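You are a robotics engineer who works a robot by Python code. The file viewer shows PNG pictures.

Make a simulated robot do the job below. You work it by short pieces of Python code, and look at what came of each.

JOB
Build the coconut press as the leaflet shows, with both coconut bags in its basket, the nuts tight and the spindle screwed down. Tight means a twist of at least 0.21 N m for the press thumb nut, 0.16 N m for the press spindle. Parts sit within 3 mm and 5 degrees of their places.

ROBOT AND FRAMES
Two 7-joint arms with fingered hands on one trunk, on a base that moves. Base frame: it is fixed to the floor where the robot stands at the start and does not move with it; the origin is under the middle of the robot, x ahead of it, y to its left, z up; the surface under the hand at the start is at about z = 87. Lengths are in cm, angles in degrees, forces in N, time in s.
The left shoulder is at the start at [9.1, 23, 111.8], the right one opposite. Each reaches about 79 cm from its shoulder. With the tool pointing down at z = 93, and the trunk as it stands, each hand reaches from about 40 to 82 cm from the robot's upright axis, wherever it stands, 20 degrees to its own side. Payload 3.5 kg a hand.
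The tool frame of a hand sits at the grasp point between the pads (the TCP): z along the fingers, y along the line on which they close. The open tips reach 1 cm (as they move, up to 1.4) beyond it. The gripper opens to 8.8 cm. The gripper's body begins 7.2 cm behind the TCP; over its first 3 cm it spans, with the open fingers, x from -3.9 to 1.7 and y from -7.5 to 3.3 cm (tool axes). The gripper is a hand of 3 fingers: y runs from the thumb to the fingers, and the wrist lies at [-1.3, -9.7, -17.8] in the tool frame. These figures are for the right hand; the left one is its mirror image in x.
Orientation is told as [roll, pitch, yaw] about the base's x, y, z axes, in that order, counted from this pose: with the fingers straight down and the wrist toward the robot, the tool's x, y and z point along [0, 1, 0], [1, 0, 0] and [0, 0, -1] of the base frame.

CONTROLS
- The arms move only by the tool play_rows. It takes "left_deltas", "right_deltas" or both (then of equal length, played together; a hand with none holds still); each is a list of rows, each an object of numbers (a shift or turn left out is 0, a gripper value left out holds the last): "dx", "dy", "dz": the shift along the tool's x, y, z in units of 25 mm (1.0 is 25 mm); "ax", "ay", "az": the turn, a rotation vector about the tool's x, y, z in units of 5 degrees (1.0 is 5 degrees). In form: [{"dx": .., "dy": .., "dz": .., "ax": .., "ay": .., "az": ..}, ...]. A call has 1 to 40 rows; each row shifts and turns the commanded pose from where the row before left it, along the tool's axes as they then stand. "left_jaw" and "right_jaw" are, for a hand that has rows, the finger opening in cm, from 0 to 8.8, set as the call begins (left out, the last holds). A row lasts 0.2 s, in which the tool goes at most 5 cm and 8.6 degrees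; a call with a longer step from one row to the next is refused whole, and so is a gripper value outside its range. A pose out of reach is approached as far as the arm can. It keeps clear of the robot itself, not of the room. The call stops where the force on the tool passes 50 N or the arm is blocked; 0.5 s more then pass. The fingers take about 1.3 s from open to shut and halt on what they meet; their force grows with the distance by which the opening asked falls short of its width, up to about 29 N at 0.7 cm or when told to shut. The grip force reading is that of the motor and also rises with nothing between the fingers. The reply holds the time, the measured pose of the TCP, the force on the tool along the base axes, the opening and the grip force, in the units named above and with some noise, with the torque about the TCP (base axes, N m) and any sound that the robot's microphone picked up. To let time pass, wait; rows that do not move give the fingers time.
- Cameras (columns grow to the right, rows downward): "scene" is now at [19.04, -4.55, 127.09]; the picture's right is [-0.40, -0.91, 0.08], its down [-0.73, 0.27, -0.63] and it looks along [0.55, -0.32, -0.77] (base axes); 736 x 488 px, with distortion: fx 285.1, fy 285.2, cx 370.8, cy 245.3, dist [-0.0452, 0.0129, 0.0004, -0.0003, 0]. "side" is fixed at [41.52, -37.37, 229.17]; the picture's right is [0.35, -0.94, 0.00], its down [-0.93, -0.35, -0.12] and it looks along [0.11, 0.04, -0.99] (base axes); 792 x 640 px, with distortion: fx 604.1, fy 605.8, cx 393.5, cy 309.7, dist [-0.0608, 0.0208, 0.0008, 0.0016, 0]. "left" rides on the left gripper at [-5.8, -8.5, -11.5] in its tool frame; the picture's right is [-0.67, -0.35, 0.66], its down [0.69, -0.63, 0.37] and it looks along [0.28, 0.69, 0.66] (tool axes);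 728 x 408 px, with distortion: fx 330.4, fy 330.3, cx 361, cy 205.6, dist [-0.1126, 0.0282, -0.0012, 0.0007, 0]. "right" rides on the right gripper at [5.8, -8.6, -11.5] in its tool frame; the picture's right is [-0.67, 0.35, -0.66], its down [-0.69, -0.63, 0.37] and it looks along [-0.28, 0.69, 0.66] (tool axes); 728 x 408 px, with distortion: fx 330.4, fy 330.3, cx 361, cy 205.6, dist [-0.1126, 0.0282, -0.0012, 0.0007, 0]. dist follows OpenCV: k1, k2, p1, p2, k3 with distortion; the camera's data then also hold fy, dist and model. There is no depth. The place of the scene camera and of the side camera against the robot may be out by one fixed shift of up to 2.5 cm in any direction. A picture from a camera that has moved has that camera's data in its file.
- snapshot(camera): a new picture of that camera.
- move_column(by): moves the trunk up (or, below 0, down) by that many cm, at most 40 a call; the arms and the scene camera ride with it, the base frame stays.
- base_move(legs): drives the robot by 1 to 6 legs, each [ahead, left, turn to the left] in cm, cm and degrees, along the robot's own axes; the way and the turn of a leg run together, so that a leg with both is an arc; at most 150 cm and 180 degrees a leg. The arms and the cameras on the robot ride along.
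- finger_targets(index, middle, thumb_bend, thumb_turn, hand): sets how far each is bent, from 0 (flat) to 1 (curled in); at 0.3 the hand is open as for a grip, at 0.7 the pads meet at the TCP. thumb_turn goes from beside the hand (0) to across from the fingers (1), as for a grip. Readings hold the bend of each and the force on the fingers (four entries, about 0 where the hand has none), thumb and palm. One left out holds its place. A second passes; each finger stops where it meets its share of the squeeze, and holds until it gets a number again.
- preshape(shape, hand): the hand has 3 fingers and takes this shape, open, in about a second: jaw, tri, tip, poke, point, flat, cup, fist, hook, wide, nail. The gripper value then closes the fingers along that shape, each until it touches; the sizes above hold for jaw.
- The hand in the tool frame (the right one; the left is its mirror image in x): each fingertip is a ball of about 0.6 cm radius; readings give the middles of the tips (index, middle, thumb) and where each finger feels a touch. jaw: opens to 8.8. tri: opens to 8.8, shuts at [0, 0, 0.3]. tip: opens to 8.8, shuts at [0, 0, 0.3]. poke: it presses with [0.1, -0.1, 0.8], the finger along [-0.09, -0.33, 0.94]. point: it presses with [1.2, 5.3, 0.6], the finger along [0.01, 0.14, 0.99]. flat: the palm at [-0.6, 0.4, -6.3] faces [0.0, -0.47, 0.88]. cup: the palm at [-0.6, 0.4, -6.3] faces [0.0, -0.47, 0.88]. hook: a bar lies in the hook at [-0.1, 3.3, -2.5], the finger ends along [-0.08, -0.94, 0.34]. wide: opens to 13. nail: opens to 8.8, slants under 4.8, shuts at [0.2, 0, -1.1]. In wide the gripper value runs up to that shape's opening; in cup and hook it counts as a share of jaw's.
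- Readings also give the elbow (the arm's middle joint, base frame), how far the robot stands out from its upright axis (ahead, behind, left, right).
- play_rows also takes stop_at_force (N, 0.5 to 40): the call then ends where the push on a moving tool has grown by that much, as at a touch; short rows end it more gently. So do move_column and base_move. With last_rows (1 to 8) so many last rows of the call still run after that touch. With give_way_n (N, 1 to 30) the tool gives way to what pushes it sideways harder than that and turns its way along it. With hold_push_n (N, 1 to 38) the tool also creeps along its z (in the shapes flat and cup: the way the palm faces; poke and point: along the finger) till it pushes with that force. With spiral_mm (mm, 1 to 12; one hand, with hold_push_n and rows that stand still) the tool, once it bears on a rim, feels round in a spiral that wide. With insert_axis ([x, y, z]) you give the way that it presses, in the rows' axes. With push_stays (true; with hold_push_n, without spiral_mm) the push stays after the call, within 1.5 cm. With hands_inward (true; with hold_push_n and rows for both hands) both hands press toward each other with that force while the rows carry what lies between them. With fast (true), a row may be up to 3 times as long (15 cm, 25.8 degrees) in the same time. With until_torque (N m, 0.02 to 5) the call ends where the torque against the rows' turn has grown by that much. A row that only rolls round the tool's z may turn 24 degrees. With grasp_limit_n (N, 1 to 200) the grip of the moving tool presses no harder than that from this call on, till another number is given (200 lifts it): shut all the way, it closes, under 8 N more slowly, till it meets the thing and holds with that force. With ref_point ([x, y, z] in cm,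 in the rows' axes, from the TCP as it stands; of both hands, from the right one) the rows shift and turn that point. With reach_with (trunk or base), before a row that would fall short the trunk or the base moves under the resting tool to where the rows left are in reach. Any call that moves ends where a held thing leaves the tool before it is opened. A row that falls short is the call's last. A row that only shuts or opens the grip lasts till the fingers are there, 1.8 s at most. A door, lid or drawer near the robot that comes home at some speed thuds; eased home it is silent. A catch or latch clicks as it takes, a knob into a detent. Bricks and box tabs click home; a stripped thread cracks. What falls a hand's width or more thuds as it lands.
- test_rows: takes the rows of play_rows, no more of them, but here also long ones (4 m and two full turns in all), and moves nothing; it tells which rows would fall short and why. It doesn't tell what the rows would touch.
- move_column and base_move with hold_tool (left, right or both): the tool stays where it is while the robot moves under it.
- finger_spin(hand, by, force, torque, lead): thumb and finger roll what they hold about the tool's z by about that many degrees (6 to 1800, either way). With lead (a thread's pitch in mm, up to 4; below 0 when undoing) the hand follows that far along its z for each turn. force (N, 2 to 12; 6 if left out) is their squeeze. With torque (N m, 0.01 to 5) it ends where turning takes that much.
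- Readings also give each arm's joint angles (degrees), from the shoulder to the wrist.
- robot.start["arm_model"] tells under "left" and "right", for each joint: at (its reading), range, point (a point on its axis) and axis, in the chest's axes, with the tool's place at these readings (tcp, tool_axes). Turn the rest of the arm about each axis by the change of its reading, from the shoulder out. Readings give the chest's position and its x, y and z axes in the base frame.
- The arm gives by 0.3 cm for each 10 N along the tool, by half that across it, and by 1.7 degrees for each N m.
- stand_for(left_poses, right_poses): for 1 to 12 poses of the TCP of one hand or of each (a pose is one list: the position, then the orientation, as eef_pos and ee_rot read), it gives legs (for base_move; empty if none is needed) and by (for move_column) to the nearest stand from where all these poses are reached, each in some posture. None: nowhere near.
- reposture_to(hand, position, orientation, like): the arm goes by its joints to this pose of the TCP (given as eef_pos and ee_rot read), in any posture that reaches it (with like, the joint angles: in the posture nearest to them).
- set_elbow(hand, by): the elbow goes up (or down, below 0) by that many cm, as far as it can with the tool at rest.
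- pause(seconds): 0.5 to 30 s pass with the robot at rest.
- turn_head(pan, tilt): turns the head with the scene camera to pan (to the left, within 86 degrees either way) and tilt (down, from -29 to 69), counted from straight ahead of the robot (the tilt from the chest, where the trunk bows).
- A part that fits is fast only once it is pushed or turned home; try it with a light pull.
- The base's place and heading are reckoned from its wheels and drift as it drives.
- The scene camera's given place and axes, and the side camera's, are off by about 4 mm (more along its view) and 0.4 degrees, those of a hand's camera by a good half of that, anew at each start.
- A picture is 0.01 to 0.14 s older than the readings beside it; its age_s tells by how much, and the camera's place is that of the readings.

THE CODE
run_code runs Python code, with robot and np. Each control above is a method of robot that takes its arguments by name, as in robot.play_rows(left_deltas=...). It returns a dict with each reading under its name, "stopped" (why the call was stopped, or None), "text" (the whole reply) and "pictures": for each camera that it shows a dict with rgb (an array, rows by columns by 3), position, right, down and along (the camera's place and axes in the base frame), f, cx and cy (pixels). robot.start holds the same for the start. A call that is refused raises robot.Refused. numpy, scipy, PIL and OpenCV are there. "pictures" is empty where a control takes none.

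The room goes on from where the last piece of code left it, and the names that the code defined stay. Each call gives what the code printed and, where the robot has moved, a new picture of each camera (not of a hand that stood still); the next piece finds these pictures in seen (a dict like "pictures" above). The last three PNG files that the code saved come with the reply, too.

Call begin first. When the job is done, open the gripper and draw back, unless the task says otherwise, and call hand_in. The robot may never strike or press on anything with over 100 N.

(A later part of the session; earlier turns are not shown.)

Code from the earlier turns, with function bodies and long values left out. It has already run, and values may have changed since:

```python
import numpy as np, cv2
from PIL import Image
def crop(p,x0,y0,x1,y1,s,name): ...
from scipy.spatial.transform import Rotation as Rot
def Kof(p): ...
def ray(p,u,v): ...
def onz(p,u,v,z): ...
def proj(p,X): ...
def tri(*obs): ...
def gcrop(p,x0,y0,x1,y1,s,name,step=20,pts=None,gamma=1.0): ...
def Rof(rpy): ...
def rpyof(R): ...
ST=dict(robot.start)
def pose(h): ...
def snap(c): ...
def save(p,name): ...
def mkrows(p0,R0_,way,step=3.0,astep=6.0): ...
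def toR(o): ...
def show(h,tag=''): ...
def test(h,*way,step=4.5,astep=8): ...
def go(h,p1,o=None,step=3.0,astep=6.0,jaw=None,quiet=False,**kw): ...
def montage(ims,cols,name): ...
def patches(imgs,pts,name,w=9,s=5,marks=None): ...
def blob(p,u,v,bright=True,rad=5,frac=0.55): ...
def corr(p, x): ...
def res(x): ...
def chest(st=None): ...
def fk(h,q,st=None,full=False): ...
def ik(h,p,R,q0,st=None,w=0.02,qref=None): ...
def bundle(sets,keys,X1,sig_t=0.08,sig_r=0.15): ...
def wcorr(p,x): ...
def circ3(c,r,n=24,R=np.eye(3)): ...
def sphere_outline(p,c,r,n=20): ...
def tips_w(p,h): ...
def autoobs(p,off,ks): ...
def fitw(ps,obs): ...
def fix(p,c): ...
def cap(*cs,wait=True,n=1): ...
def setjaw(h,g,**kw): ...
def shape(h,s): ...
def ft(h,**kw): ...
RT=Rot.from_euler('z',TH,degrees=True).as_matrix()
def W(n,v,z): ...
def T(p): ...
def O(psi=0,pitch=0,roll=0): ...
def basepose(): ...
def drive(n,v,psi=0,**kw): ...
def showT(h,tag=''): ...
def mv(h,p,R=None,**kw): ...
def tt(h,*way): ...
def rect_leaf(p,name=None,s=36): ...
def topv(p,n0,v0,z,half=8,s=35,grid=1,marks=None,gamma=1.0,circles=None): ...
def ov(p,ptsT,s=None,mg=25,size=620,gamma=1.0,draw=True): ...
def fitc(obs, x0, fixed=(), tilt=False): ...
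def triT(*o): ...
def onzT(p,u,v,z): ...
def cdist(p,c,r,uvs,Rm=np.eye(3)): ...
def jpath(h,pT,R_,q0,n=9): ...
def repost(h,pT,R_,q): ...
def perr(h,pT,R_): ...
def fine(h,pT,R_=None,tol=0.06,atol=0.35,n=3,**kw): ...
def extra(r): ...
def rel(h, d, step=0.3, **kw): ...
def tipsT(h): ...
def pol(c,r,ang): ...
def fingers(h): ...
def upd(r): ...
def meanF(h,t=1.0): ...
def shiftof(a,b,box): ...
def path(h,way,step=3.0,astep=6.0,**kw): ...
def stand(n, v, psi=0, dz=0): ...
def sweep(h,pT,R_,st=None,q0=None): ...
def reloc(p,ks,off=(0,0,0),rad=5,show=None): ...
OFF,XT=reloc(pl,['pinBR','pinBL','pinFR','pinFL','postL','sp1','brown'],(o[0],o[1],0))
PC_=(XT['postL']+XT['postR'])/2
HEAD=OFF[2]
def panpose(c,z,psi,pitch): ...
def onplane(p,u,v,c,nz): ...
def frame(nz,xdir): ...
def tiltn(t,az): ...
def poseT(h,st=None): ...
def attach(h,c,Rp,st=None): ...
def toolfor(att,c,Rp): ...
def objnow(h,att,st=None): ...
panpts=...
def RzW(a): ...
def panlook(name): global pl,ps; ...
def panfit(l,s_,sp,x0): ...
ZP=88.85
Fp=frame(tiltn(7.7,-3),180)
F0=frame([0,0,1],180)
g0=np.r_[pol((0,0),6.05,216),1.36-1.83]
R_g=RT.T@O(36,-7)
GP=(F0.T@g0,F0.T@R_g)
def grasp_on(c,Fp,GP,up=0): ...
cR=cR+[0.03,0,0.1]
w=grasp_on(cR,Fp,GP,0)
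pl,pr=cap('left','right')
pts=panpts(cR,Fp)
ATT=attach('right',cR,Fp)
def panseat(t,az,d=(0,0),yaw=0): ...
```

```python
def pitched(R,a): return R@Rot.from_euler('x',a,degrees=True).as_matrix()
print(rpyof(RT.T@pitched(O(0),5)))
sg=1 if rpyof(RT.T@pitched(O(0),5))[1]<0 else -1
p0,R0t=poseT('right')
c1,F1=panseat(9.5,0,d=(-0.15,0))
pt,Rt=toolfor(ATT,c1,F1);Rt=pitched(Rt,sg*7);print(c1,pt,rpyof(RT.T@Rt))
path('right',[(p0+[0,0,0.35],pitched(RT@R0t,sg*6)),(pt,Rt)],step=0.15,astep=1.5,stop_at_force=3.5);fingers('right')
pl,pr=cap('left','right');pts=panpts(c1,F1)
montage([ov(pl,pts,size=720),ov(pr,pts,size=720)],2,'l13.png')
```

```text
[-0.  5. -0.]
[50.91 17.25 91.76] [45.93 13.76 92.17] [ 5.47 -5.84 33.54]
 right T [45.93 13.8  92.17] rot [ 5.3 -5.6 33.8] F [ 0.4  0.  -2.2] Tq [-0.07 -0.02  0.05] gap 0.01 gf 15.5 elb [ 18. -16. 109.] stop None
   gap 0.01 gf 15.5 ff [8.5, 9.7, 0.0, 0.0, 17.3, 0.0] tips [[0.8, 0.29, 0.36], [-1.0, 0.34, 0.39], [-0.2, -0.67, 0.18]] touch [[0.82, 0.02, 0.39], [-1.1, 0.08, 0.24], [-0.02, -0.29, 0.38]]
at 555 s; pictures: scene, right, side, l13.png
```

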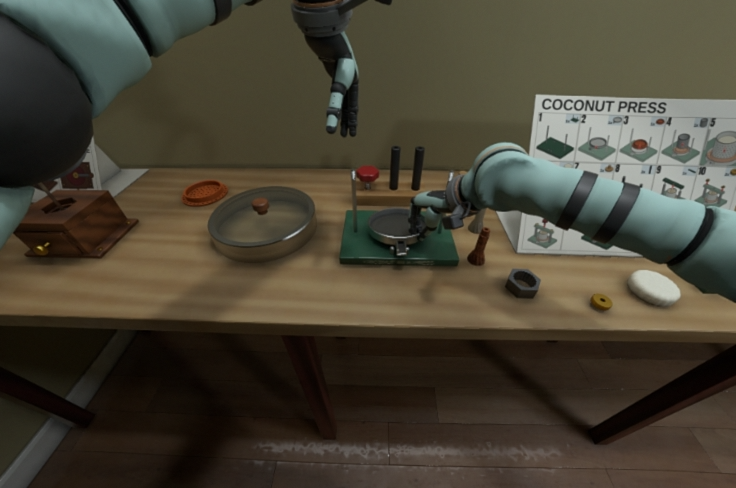

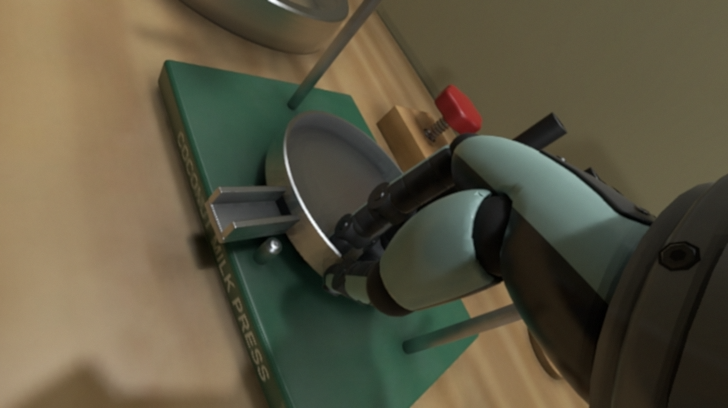

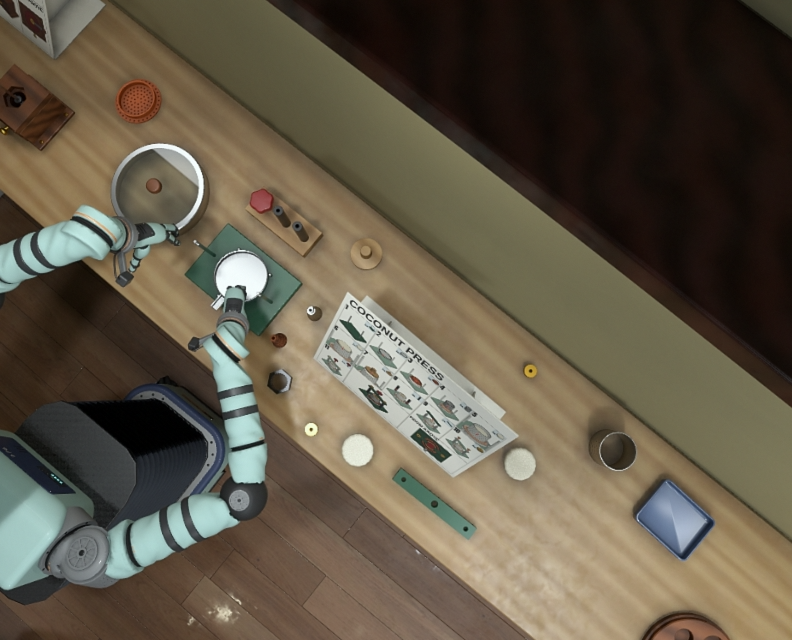

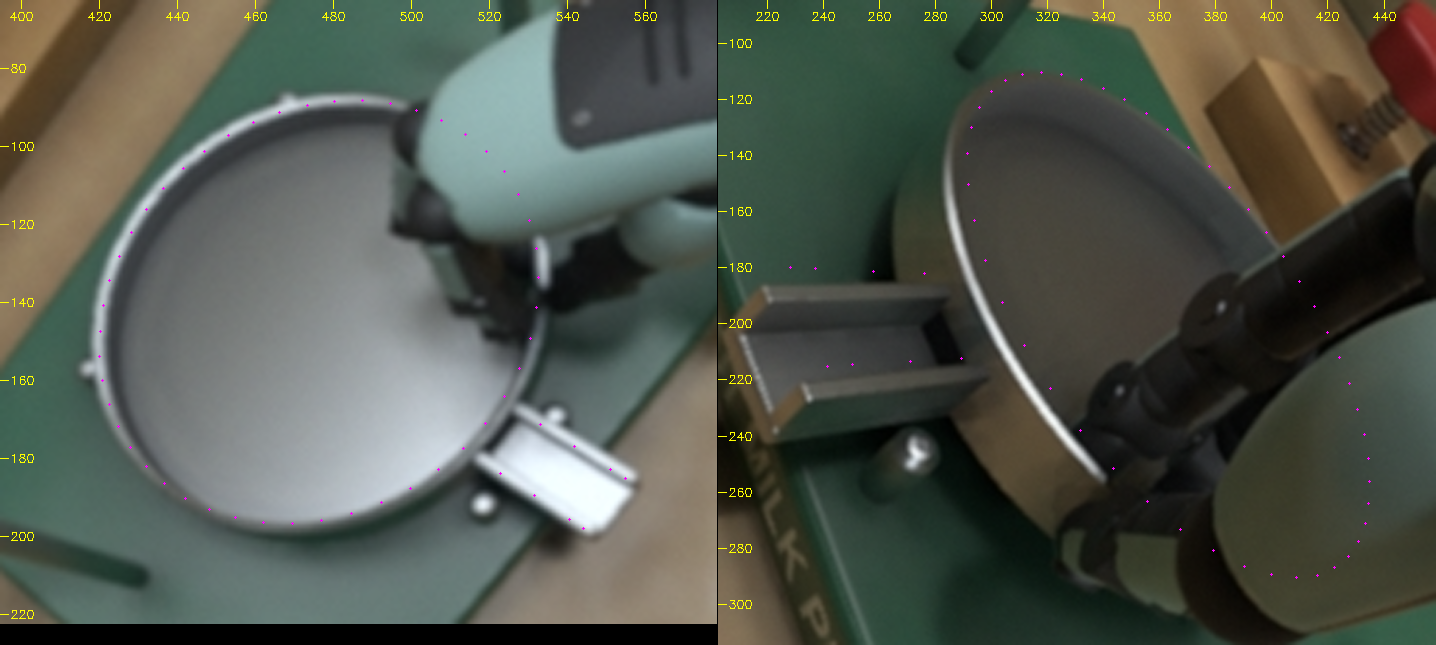

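```python
way=[]
for t_,pp in ((6,6),(3,4),(0,2)):
    c1,F1=panseat(t_,0,d=(-0.02,0));pt,Rt=toolfor(ATT,c1,F1);way.append((pt,pitched(Rt,sg*pp)))
print(way[-1][0])
path('right',way,step=0.1,astep=1,stop_at_force=5);fingers('right')
pl,pr=cap('left','right');pts=panpts(c1,F1)
montage([ov(pl,pts,size=720),ov(pr,pts,size=720)],2,'l14.png')
```

```text
[45.66 13.77 90.35]
 right T [45.63 13.84 90.63] rot [ 0.1 -9.  34. ] F [ 1.8 -0.5  3.2] Tq [ 0.01  0.   -0.07] gap 0.01 gf 15.7 elb [ 17. -16. 108.] stop None
   gap 0.01 gf 15.7 ff [11.0, 7.0, 0.0, 0.0, 16.8, 0.0] tips [[0.9, 0.31, 0.39], [-0.6, 0.39, 0.37], [0.0, -0.71, 0.2]] touch [[0.92, 0.05, 0.24], [-0.82, 0.0, 0.3], [0.04, -0.22, 0.27]]
at 559 s; pictures: scene, right, side, l14.png
```

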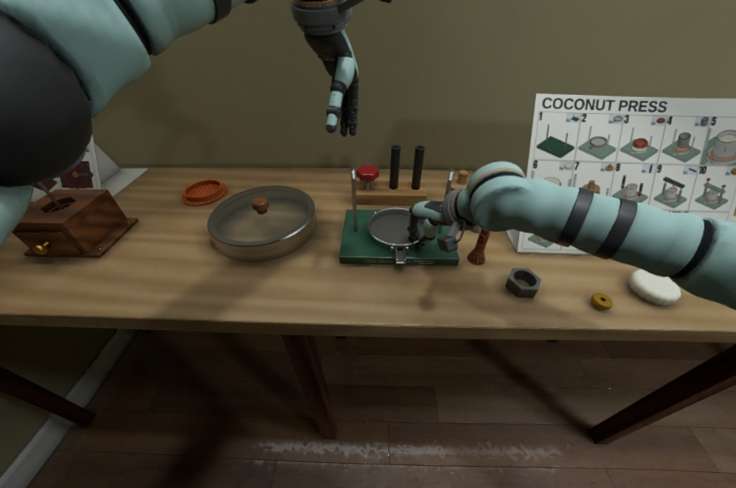

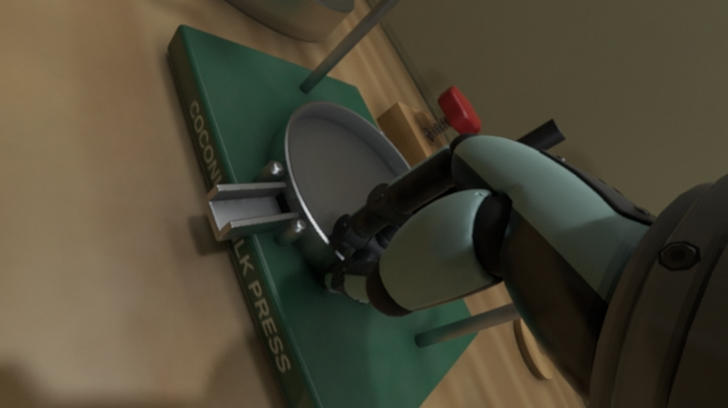

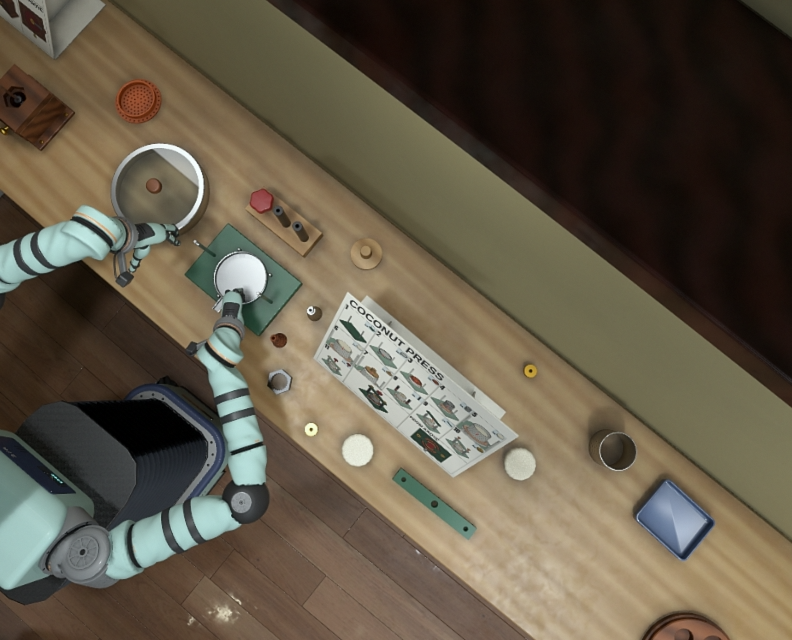

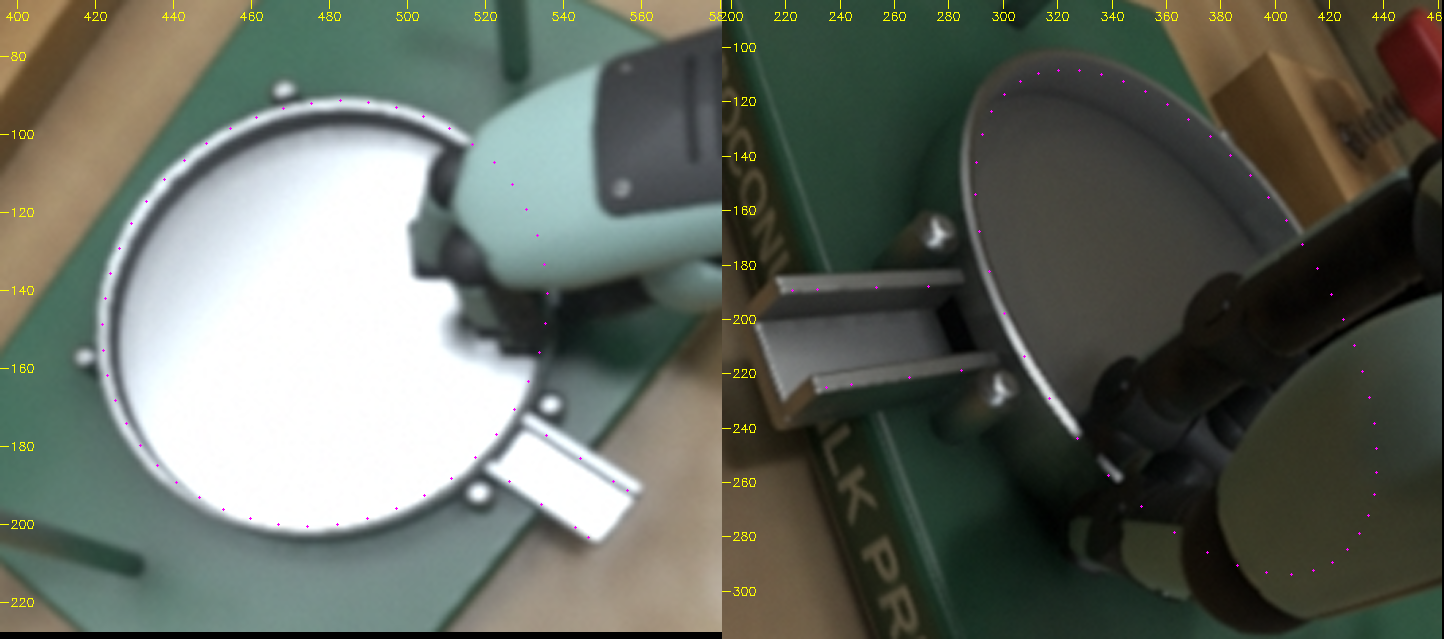

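```python
setjaw('right',1.3);fingers('right')
rel('right',(0,0,3),step=0.5)
mv('right',(42,10,100),O(30,-5),step=1.5,astep=3)
pl,pr,ps=cap('left','right','scene');pts=panpts(c1,F1)
montage([ov(pl,pts,size=720),ov(pr,pts,size=720),ov(ps,pts,size=720)],2,'l15.png')
```

```text
gap 1.2 gf 0.1 ff [0.0, 0.1, 0.0, 0.1, 0.2, 0.1] tips [[0.66, 1.23, 0.43], [-0.66, 1.33, 0.29], [0.04, -1.29, 0.3]] touch None
 right T [45.72 13.82 93.37] rot [-0.1 -8.9 34.1] F [ 0.7  0.4 -0.5] Tq [-0.01 -0.   -0.01] gap 1.15 gf 0.0 elb [ 17. -16. 110.] stop None
 right T [41.95  9.88 99.72] rot [ 0.2 -5.2 30.3] F [-0.3  0.  -0.3] Tq [ 0.03 -0.01  0.04] gap 1.15 gf 0.1 elb [ 15. -19. 115.] stop None
at 564 s; pictures: scene, right, side, l15.png
```

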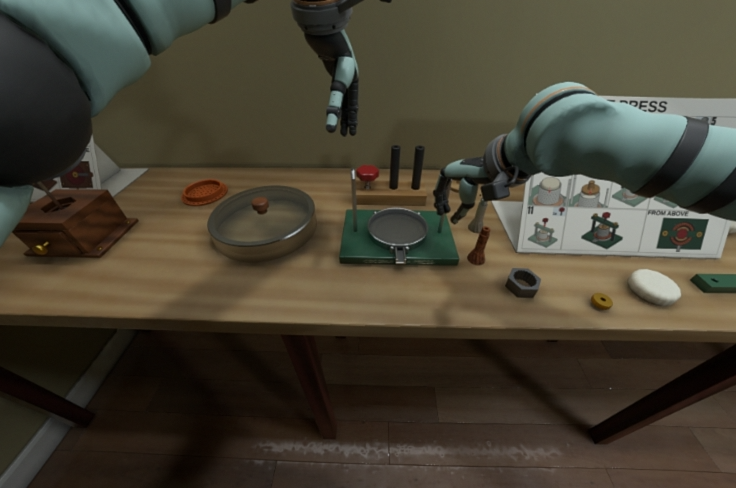

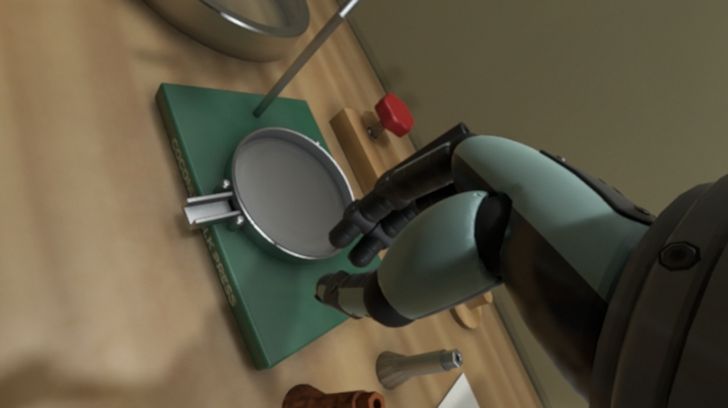

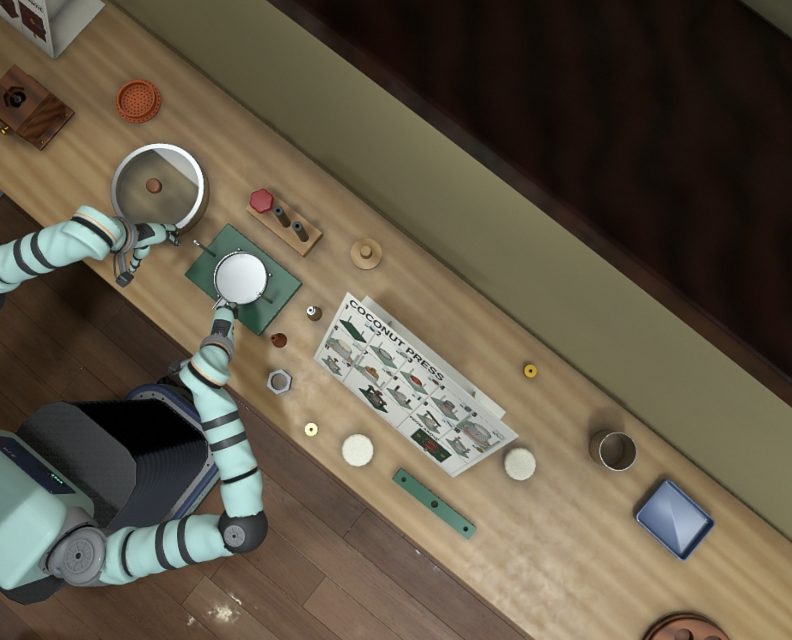

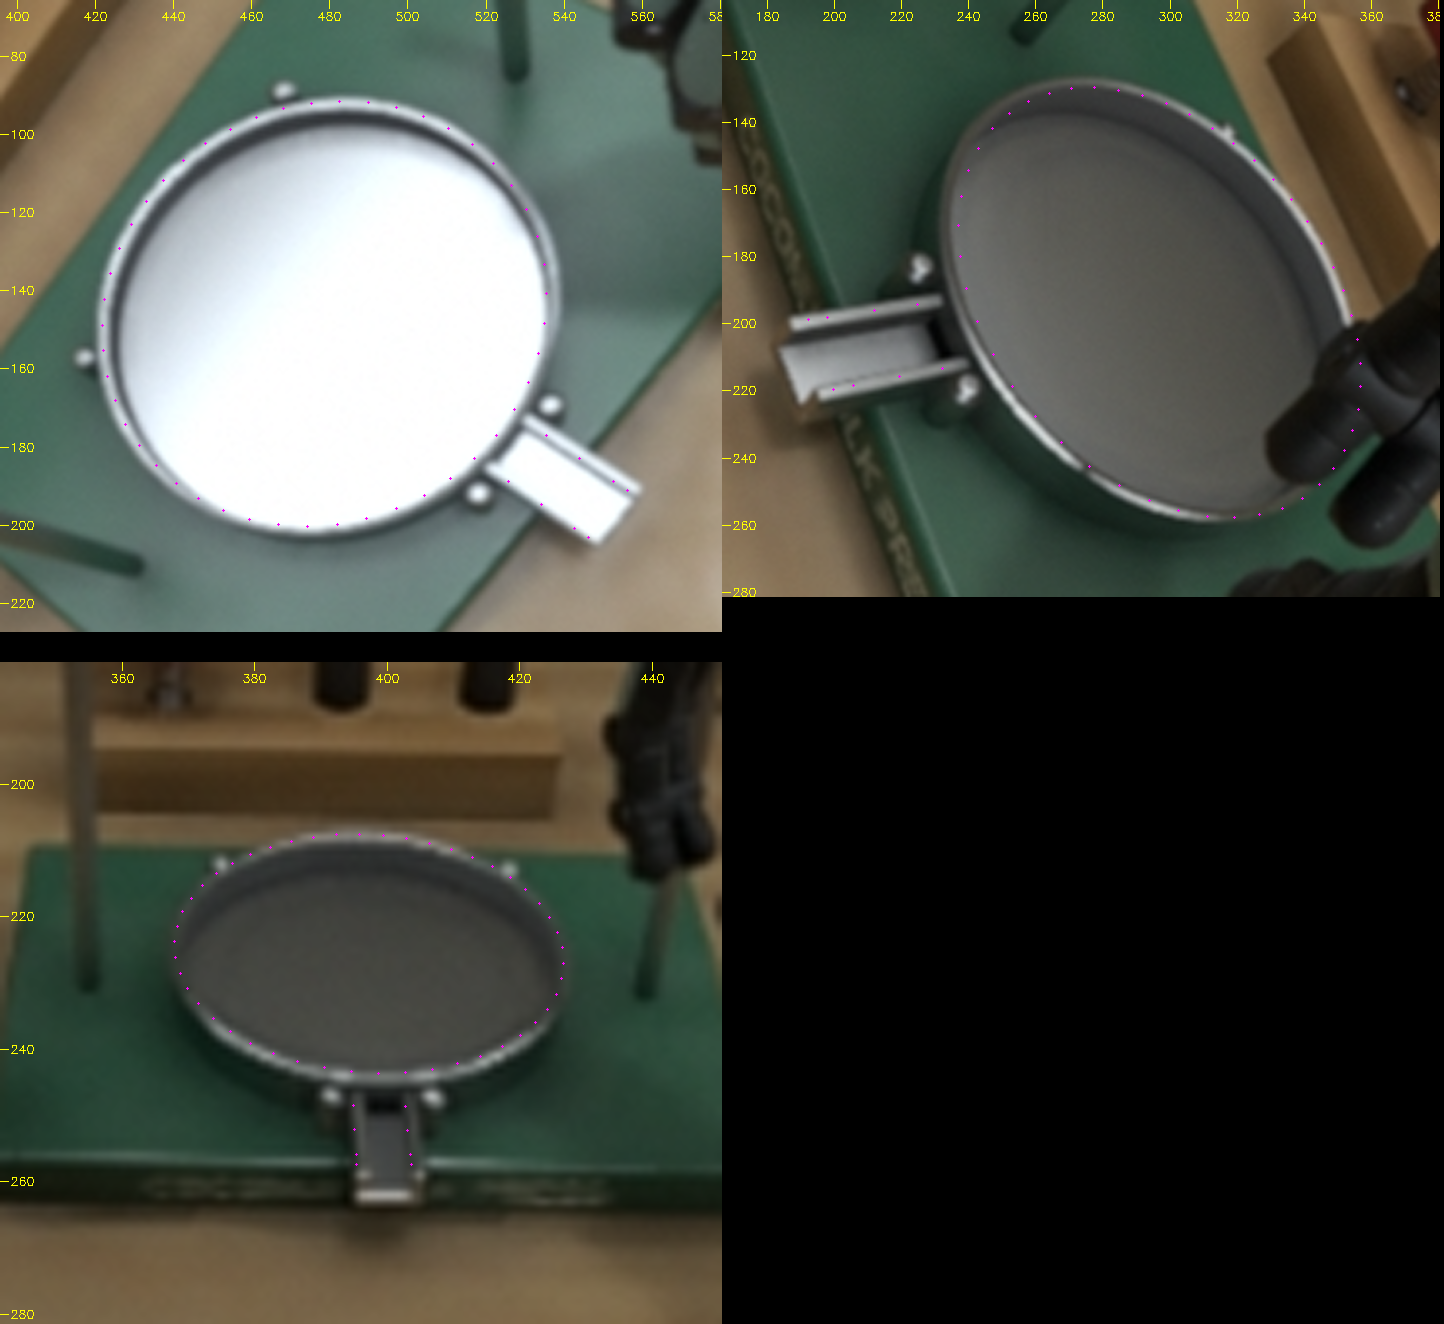

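```python
mv('right',(38,8,110),O(20,0));mv('right',(30,6,115),O(15,0))
mv('left',(32,42,115),O(0,0))
print(ST['right_joint angles'],ST['left_joint angles'])
for n,v in ((-2,30),(-2,38)):
    print(n,v,'strainer');sweep('left',(68.4,68.6,89),O(10,0),stand(n,v),q0=[100,50,-70,60,100,-80,80])
    print('press');sweep('left',(50.6,17.2,91),O(-15,0),stand(n,v),q0=[100,50,-70,100,100,-80,80])
```

```text
right T [ 38.01   8.18 110.19] rot [ 0.   0.4 19.9] F [-0.1 -0.3 -1. ] Tq [0. 0. 0.] gap 1.15 gf 0.0 elb [ 13. -19. 121.] stop None
 right T [ 30.03   5.83 114.92] rot [ 0.  -0.7 14.7] F [-0.6  0.3  0.2] Tq [-0.    0.01  0.03] gap 1.15 gf 0.0 elb [  7. -22. 124.] stop None
 left T [ 32.07  42.18 115.05] rot [-0.4  0.2  0. ] F [-0.3  0.   0.6] Tq [-0.02  0.02 -0.01] gap 8.77 gf 0.0 elb [  8.  68. 126.] stop None
[118.7, 80.8, -67.4, 115.7, 124.0, -96.6, 80.2] [125.0, 78.6, -76.0, 112.1, 122.8, -102.1, 94.6]
-2 30 strainer
    [ 61.  38.   0.  62.  54. -93.  38.] err 0.13 elb [31. 67. 97.]
    [ 80.  64. -66.  63.  87. -62.  50.] err 0.00 elb [ 30.  73. 109.]
    [ 100.   65. -106.   63.  103.  -44.   48.] err 0.00 elb [ 31.  72. 115.]
    [ 118.   55. -147.   63.  137.  -24.   30.] err 0.18 elb [ 33.  66. 120.]
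    [ 121.   57. -147.   68.  127.  -24.   39.] err 1.55 elb [ 32.  67. 122.]
press
    [  60.  -23.  -15.   85.   25. -122.   63.] err 0.05 elb [25. 37. 91.]
    [  80.    8.  -49.   86.   67. -117.   98.] err 0.00 elb [35. 47. 99.]
    [100.  19. -75.  87.  81. -94. 106.] err 0.00 elb [ 38.  49. 110.]
    [ 120.   20. -100.   87.   89.  -69.  108.] err 0.00 elb [ 36.  47. 119.]
    [ 140.   11. -125.   86.  100.  -41.  105.] err 0.00 elb [ 31.  41. 127.]
-2 38 strainer
    [  61.   29.    0.   69.   48. -100.   47.] err 0.15 elb [32. 71. 95.]
    [ 80.  58. -62.  70.  80. -71.  65.] err 0.00 elb [ 32.  79. 108.]
    [ 100.   61. -100.   70.   92.  -52.   66.] err 0.00 elb [ 33.  78. 115.]
    [ 120.   51. -142.   69.  115.  -28.   58.] err 0.00 elb [ 34.  72. 121.]
    [ 124.   50. -147.   73.  114.  -25.   61.] err 1.17 elb [ 34.  71. 123.]
press
    [  70.  -23.  -22.   70.   26. -113.   72.] err 1.38 elb [27. 43. 95.]
    [  80.  -14.  -34.   65.   45. -112.   84.] err 0.00 elb [31. 45. 98.]
    [100.   2. -68.  66.  76. -95.  99.] err 0.00 elb [ 35.  49. 108.]
    [120.   4. -97.  66.  95. -71. 102.] err 0.00 elb [ 34.  48. 117.]
    [ 140.   -4. -127.   65.  122.  -43.   92.] err 0.00 elb [ 29.  42. 123.]
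at 569 s; pictures: scene, right, left, side
```

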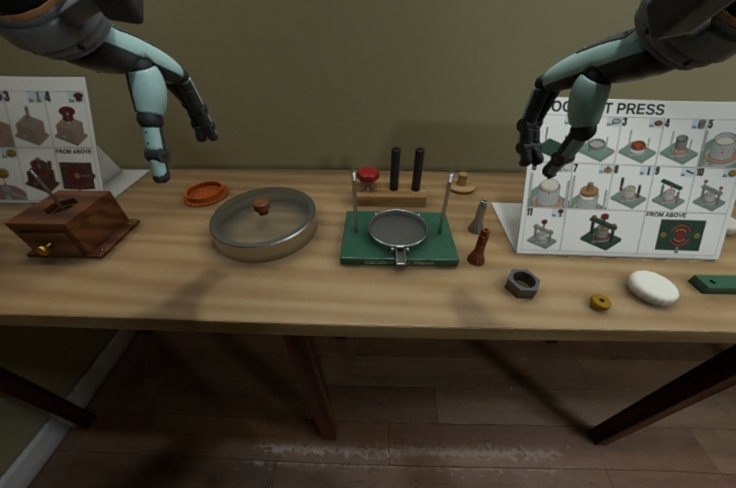

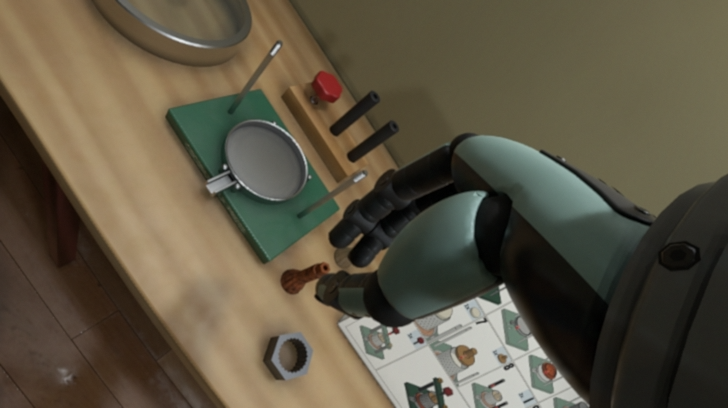

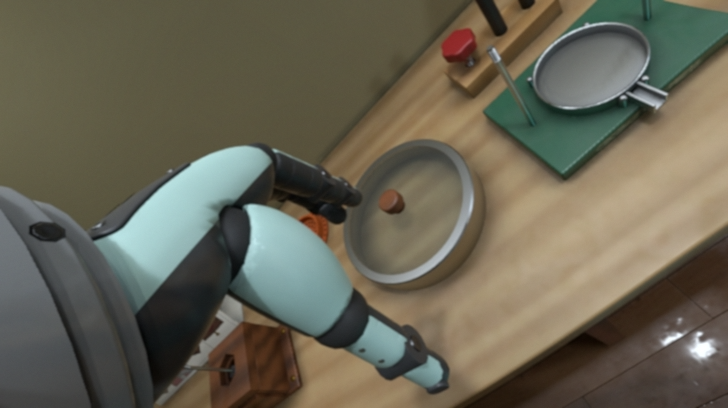

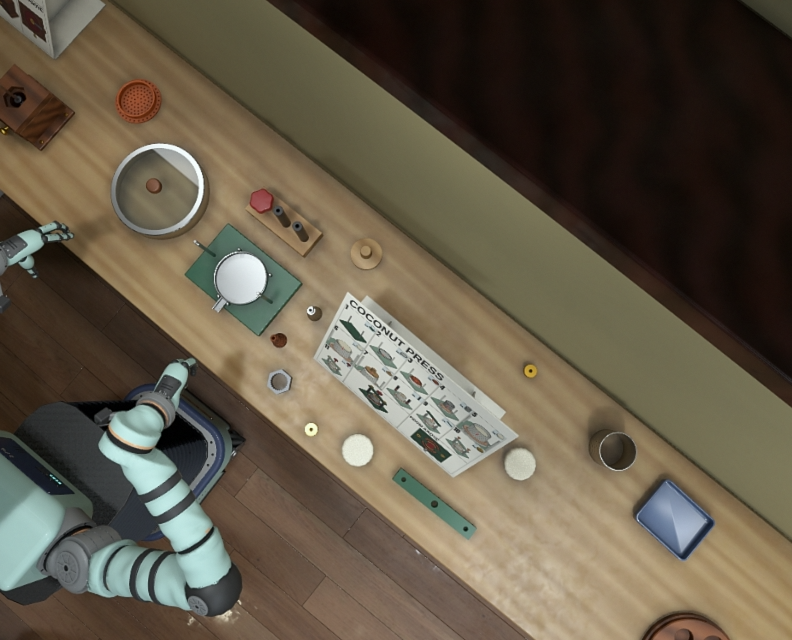

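```python
r=drive(-3,29,0);showT('left');showT('right')
SV=[]
for p_,R_ in (((62,68,104),O(10,10)),((64,69,99),O(-20,0)),((64,66,98),O(35,0))):
    t=tt('left',(p_,R_))
    if not t.startswith('every'): print(t);continue
    mv('left',p_,R_,step=2.5);print(ST['left_joint angles']);SV.append(cap('left'))
montage([ov(p,circ3((68.4,68.6,88),8),draw=False,mg=5,size=700) for p in SV],2,'s1.png')
```

```text
base [-3.29 28.26 -0.7 ] stop None out [56.4, 25.1, 50.6, 51.6]
 left T [ 47.14  46.65 115.06] rot [-0.2 -0.  -0.3] F [-0.9 -0.9 -0.3] Tq [0.03 0.01 0.01] gap 8.77 gf 0.1 elb [ 23.  72. 126.] stop None
 right T [ 44.73  10.52 114.95] rot [ 0.  -0.4 14.4] F [0.1 0.4 0.2] Tq [ 0.03 -0.04  0.02] gap 1.15 gf 0.1 elb [ 22. -17. 125.] stop None
 left T [ 61.98  67.58 104.05] rot [-0.1 10.   9.7] F [-1.  -0.8 -0.4] Tq [ 0.02 -0.03 -0.03] gap 8.77 gf 0.1 elb [ 27.  72. 118.] stop None
[101.5, 73.3, -75.1, 64.6, 115.5, -89.6, 51.7]
 left T [64.2  69.27 98.92] rot [ -0.2   0.  -19.8] F [ 0.6 -0.1  0.5] Tq [0.01 0.   0.02] gap 8.77 gf 0.1 elb [ 26.  74. 114.] stop None
[88.7, 74.8, -66.3, 60.5, 123.1, -70.6, 4.5]
 left T [64.01 65.97 98.06] rot [-0.  -0.2 34.9] F [0.9 0.5 0.6] Tq [ 0.02 -0.02  0.  ] gap 8.77 gf 0.0 elb [ 28.  72. 116.] stop None
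[100.1, 71.5, -82.8, 77.2, 93.3, -85.5, 93.1]
at 581 s; pictures: scene, right, left, side, s1.png
```

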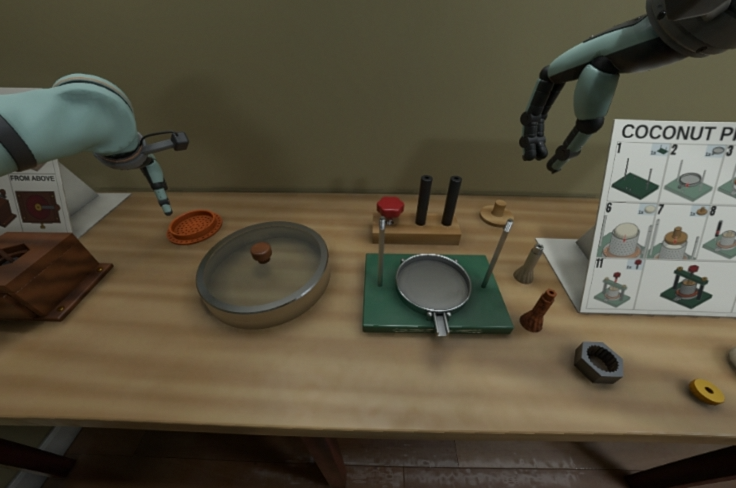

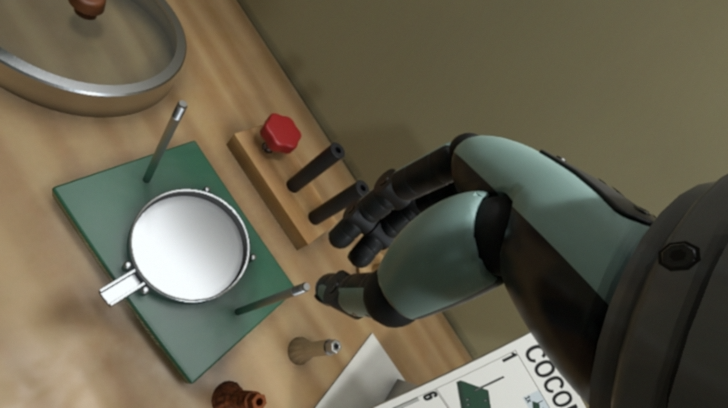

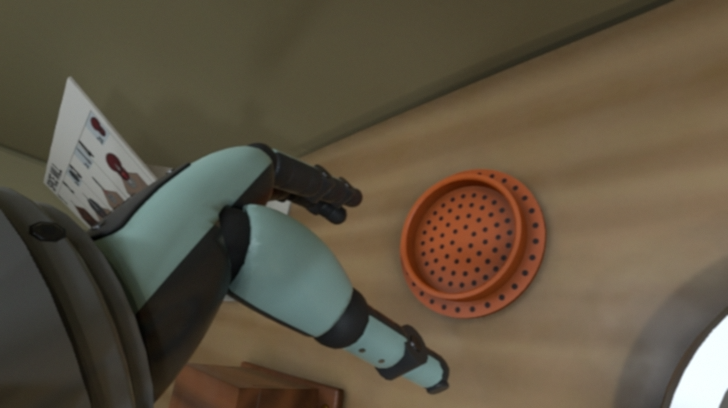

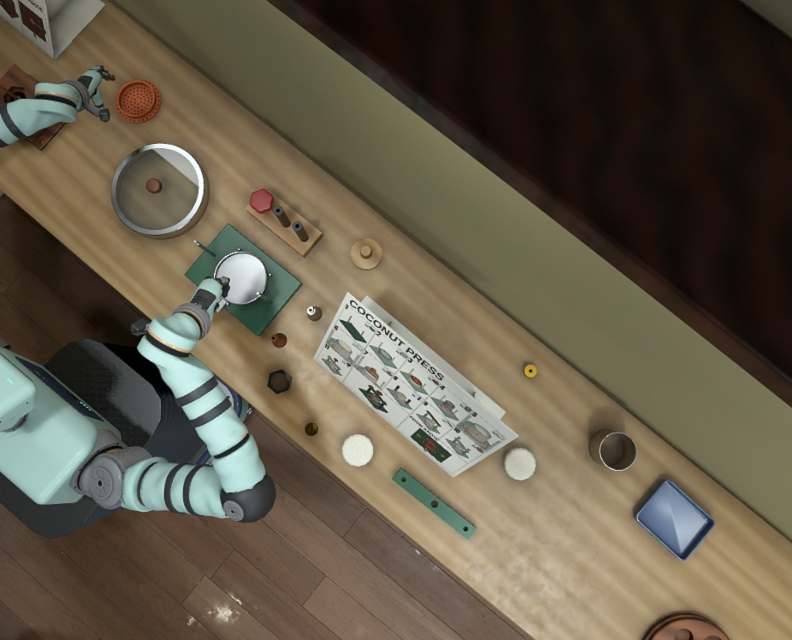

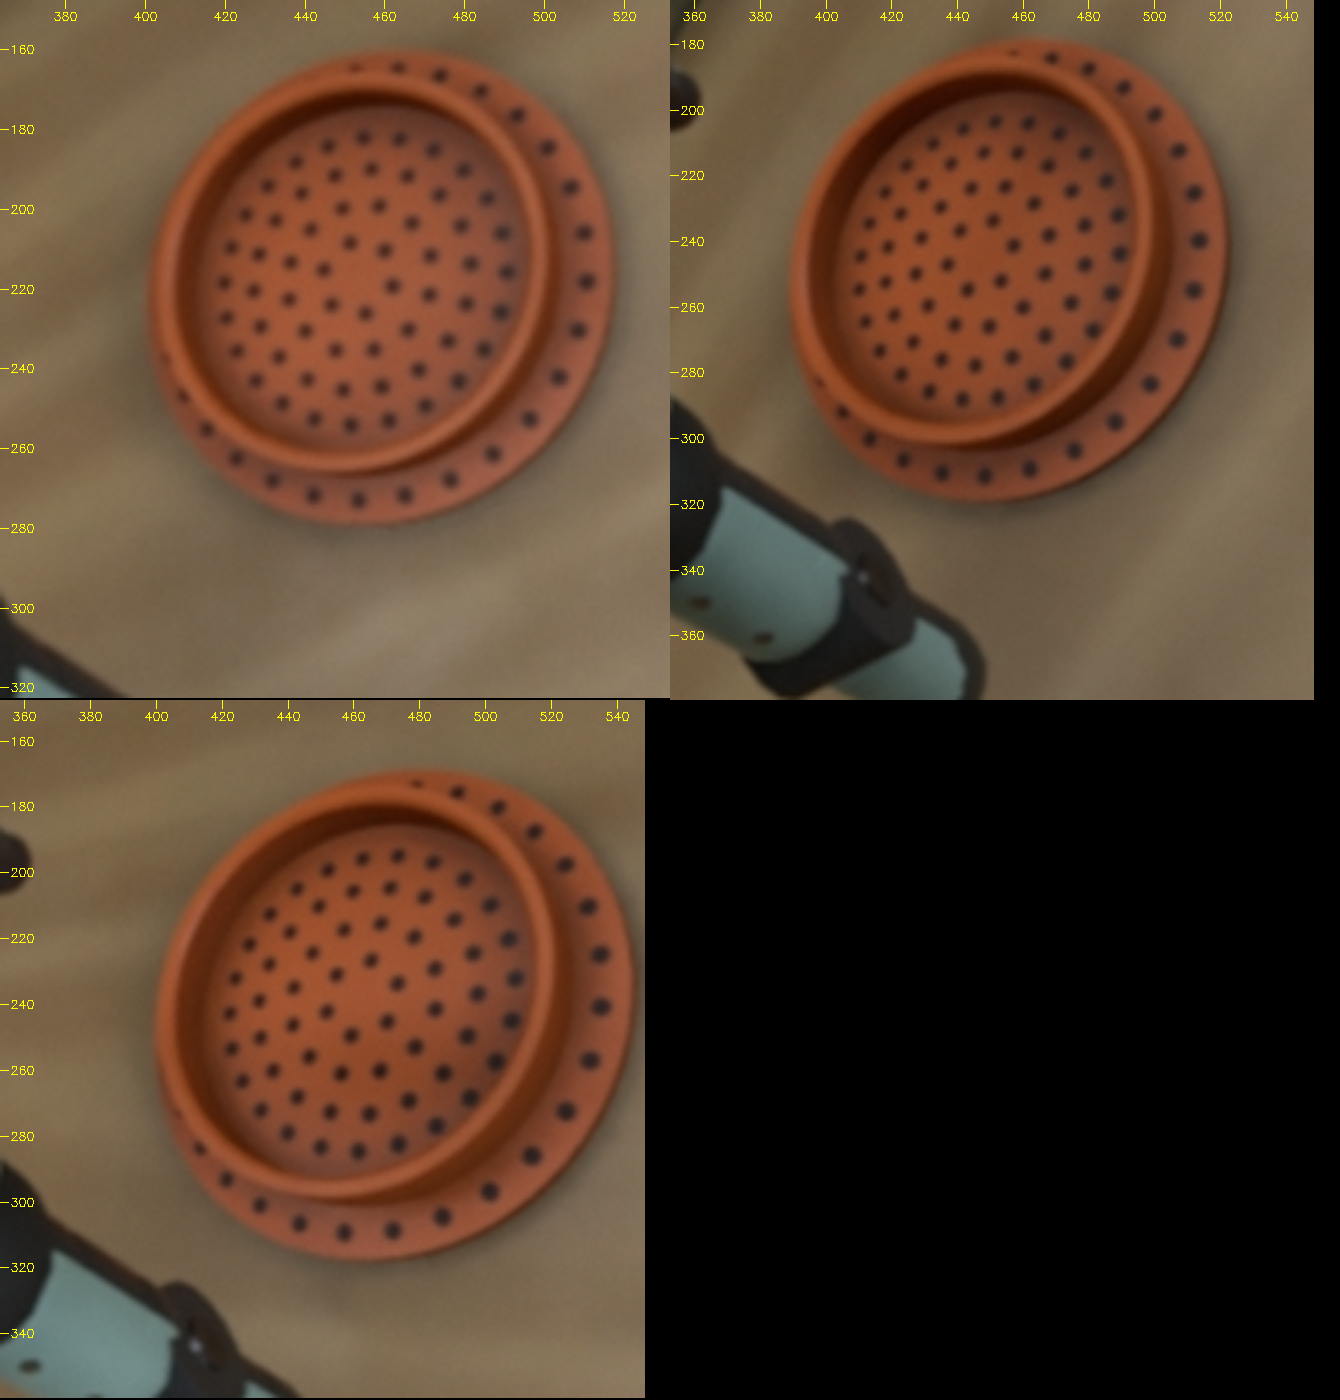

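```python
a,b,c=SV
cs=[]
for p,ds in ((a,[(451,208.5),(460,210.5),(462,219),(455,226),(446.5,224),(444.5,215)]),(b,[(451,233.5),(457,241),(453,252),(443,254.5),(437,247),(441,237)]),(c,[(465,226.5),(473,233.5),(470,245),(459,249.5),(451.5,242),(454.5,231)])):
    cs.append((p,*np.mean([blob(p,*d,bright=False,rad=3) for d in ds],0)))
SC,e=triT(*cs);print('floor centre',SC,e)
print('flange',fitc([(a,[(461,160),(517.5,212),(456,279),(495,170),(500,259),(420,266)]),(b,[(465,178),(522,238),(447,319),(500,190),(495,302)]),(c,[(480,168.5),(545,232),(462,317.5),(520,182),(515,299)])],(*SC,5.7)))
print('ring inner top',fitc([(a,[(454,170),(407.5,215),(450,262),(496.5,212)]),(b,[(452,190),(395,245),(436,296.5),(495,232)]),(c,[(467,179),(406,240),(450,293.5),(516,227)])],(*SC[:2],89,4.3)))
print('ring outer top',fitc([(a,[(454,165.5),(403,215),(450,266),(500.5,212)]),(b,[(452,184.5),(390,245),(436,301.5),(499.5,232)]),(c,[(467,173.5),(400.5,240),(450,298.5),(521,227)])],(*SC[:2],89,4.7)))
pr=cap('right',wait=False)
Image.fromarray(ov(pr,np.array(list(XT.values())),size=900)).save('s2.png')
```

```text
floor centre [69.12 66.8  86.98] [0.1, 0.04, 0.07]
flange (array([69.06, 66.73, 86.94,  5.92,  0.  ,  0.  ]), 0.9337047491798155)
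ring inner top (array([69.13, 66.82, 88.08,  4.44,  0.  ,  0.  ]), 0.7215399491053379)
ring outer top (array([69.12, 66.81, 88.3 ,  4.83,  0.  ,  0.  ]), 0.7184853053140645)
at 581 s; pictures: s2.png
```

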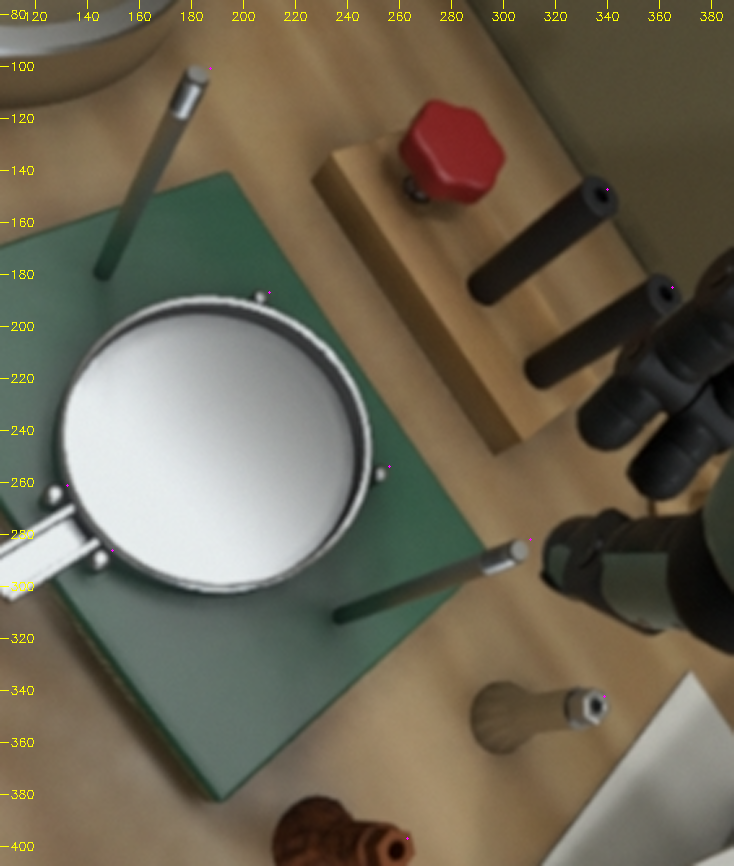

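```python
pr=cap('right',wait=False)
OFF,XT=reloc(pr,['pinBR','pinBL','pinFR','pinFL','sp1','sp2','brown','silver'],(OFF[0]-0.35,OFF[1]-0.1,OFF[2]),rad=4)
PC_=(XT['postL']+XT['postR'])/2;HEAD=OFF[2];print(PC_)
shape('left','wide');setjaw('left',10.6);fingers('left')
fine('left',(69.0,66.8,92),O(10),step=1.5);print(ST['left_joint angles'])
p=cap('left')
Image.fromarray(topv(p,69,66.8,88.55,half=8,s=50,circles=[(69.0,66.8,4.75),(69.0,66.8,4.36)])).save('s3.png')
```

```text
reloc [ 1.74 -1.81 -1.63] {'pinBR': np.float64(0.3), 'pinBL': np.float64(4.3), 'pinFR': np.float64(0.3), 'pinFL': np.float64(0.3), 'sp1': np.float64(0.5), 'sp2': np.float64(0.6), 'brown': np.float64(0.5), 'silver': np.float64(0.6)}
[ 50.15  17.19 103.24]
   gap 10.73 gf 0.1 ff [0.0, 0.1, 0.0, 0.0, 0.0, 0.1] tips [[-0.46, 5.76, -0.32], [0.8, 5.95, -0.25], [0.02, -5.91, -0.41]] touch None
 left T [69.   66.69 91.78] rot [-0.2 -0.1 10.2] F [-0.4 -0.4 -0.3] Tq [-0.01 -0.03  0.01] gap 10.72 gf 0.1 elb [ 30.  70. 112.] stop None
[90.1, 64.4, -76.8, 58.8, 95.7, -61.4, 47.8]
at 588 s; pictures: scene, left, side, s3.png
```

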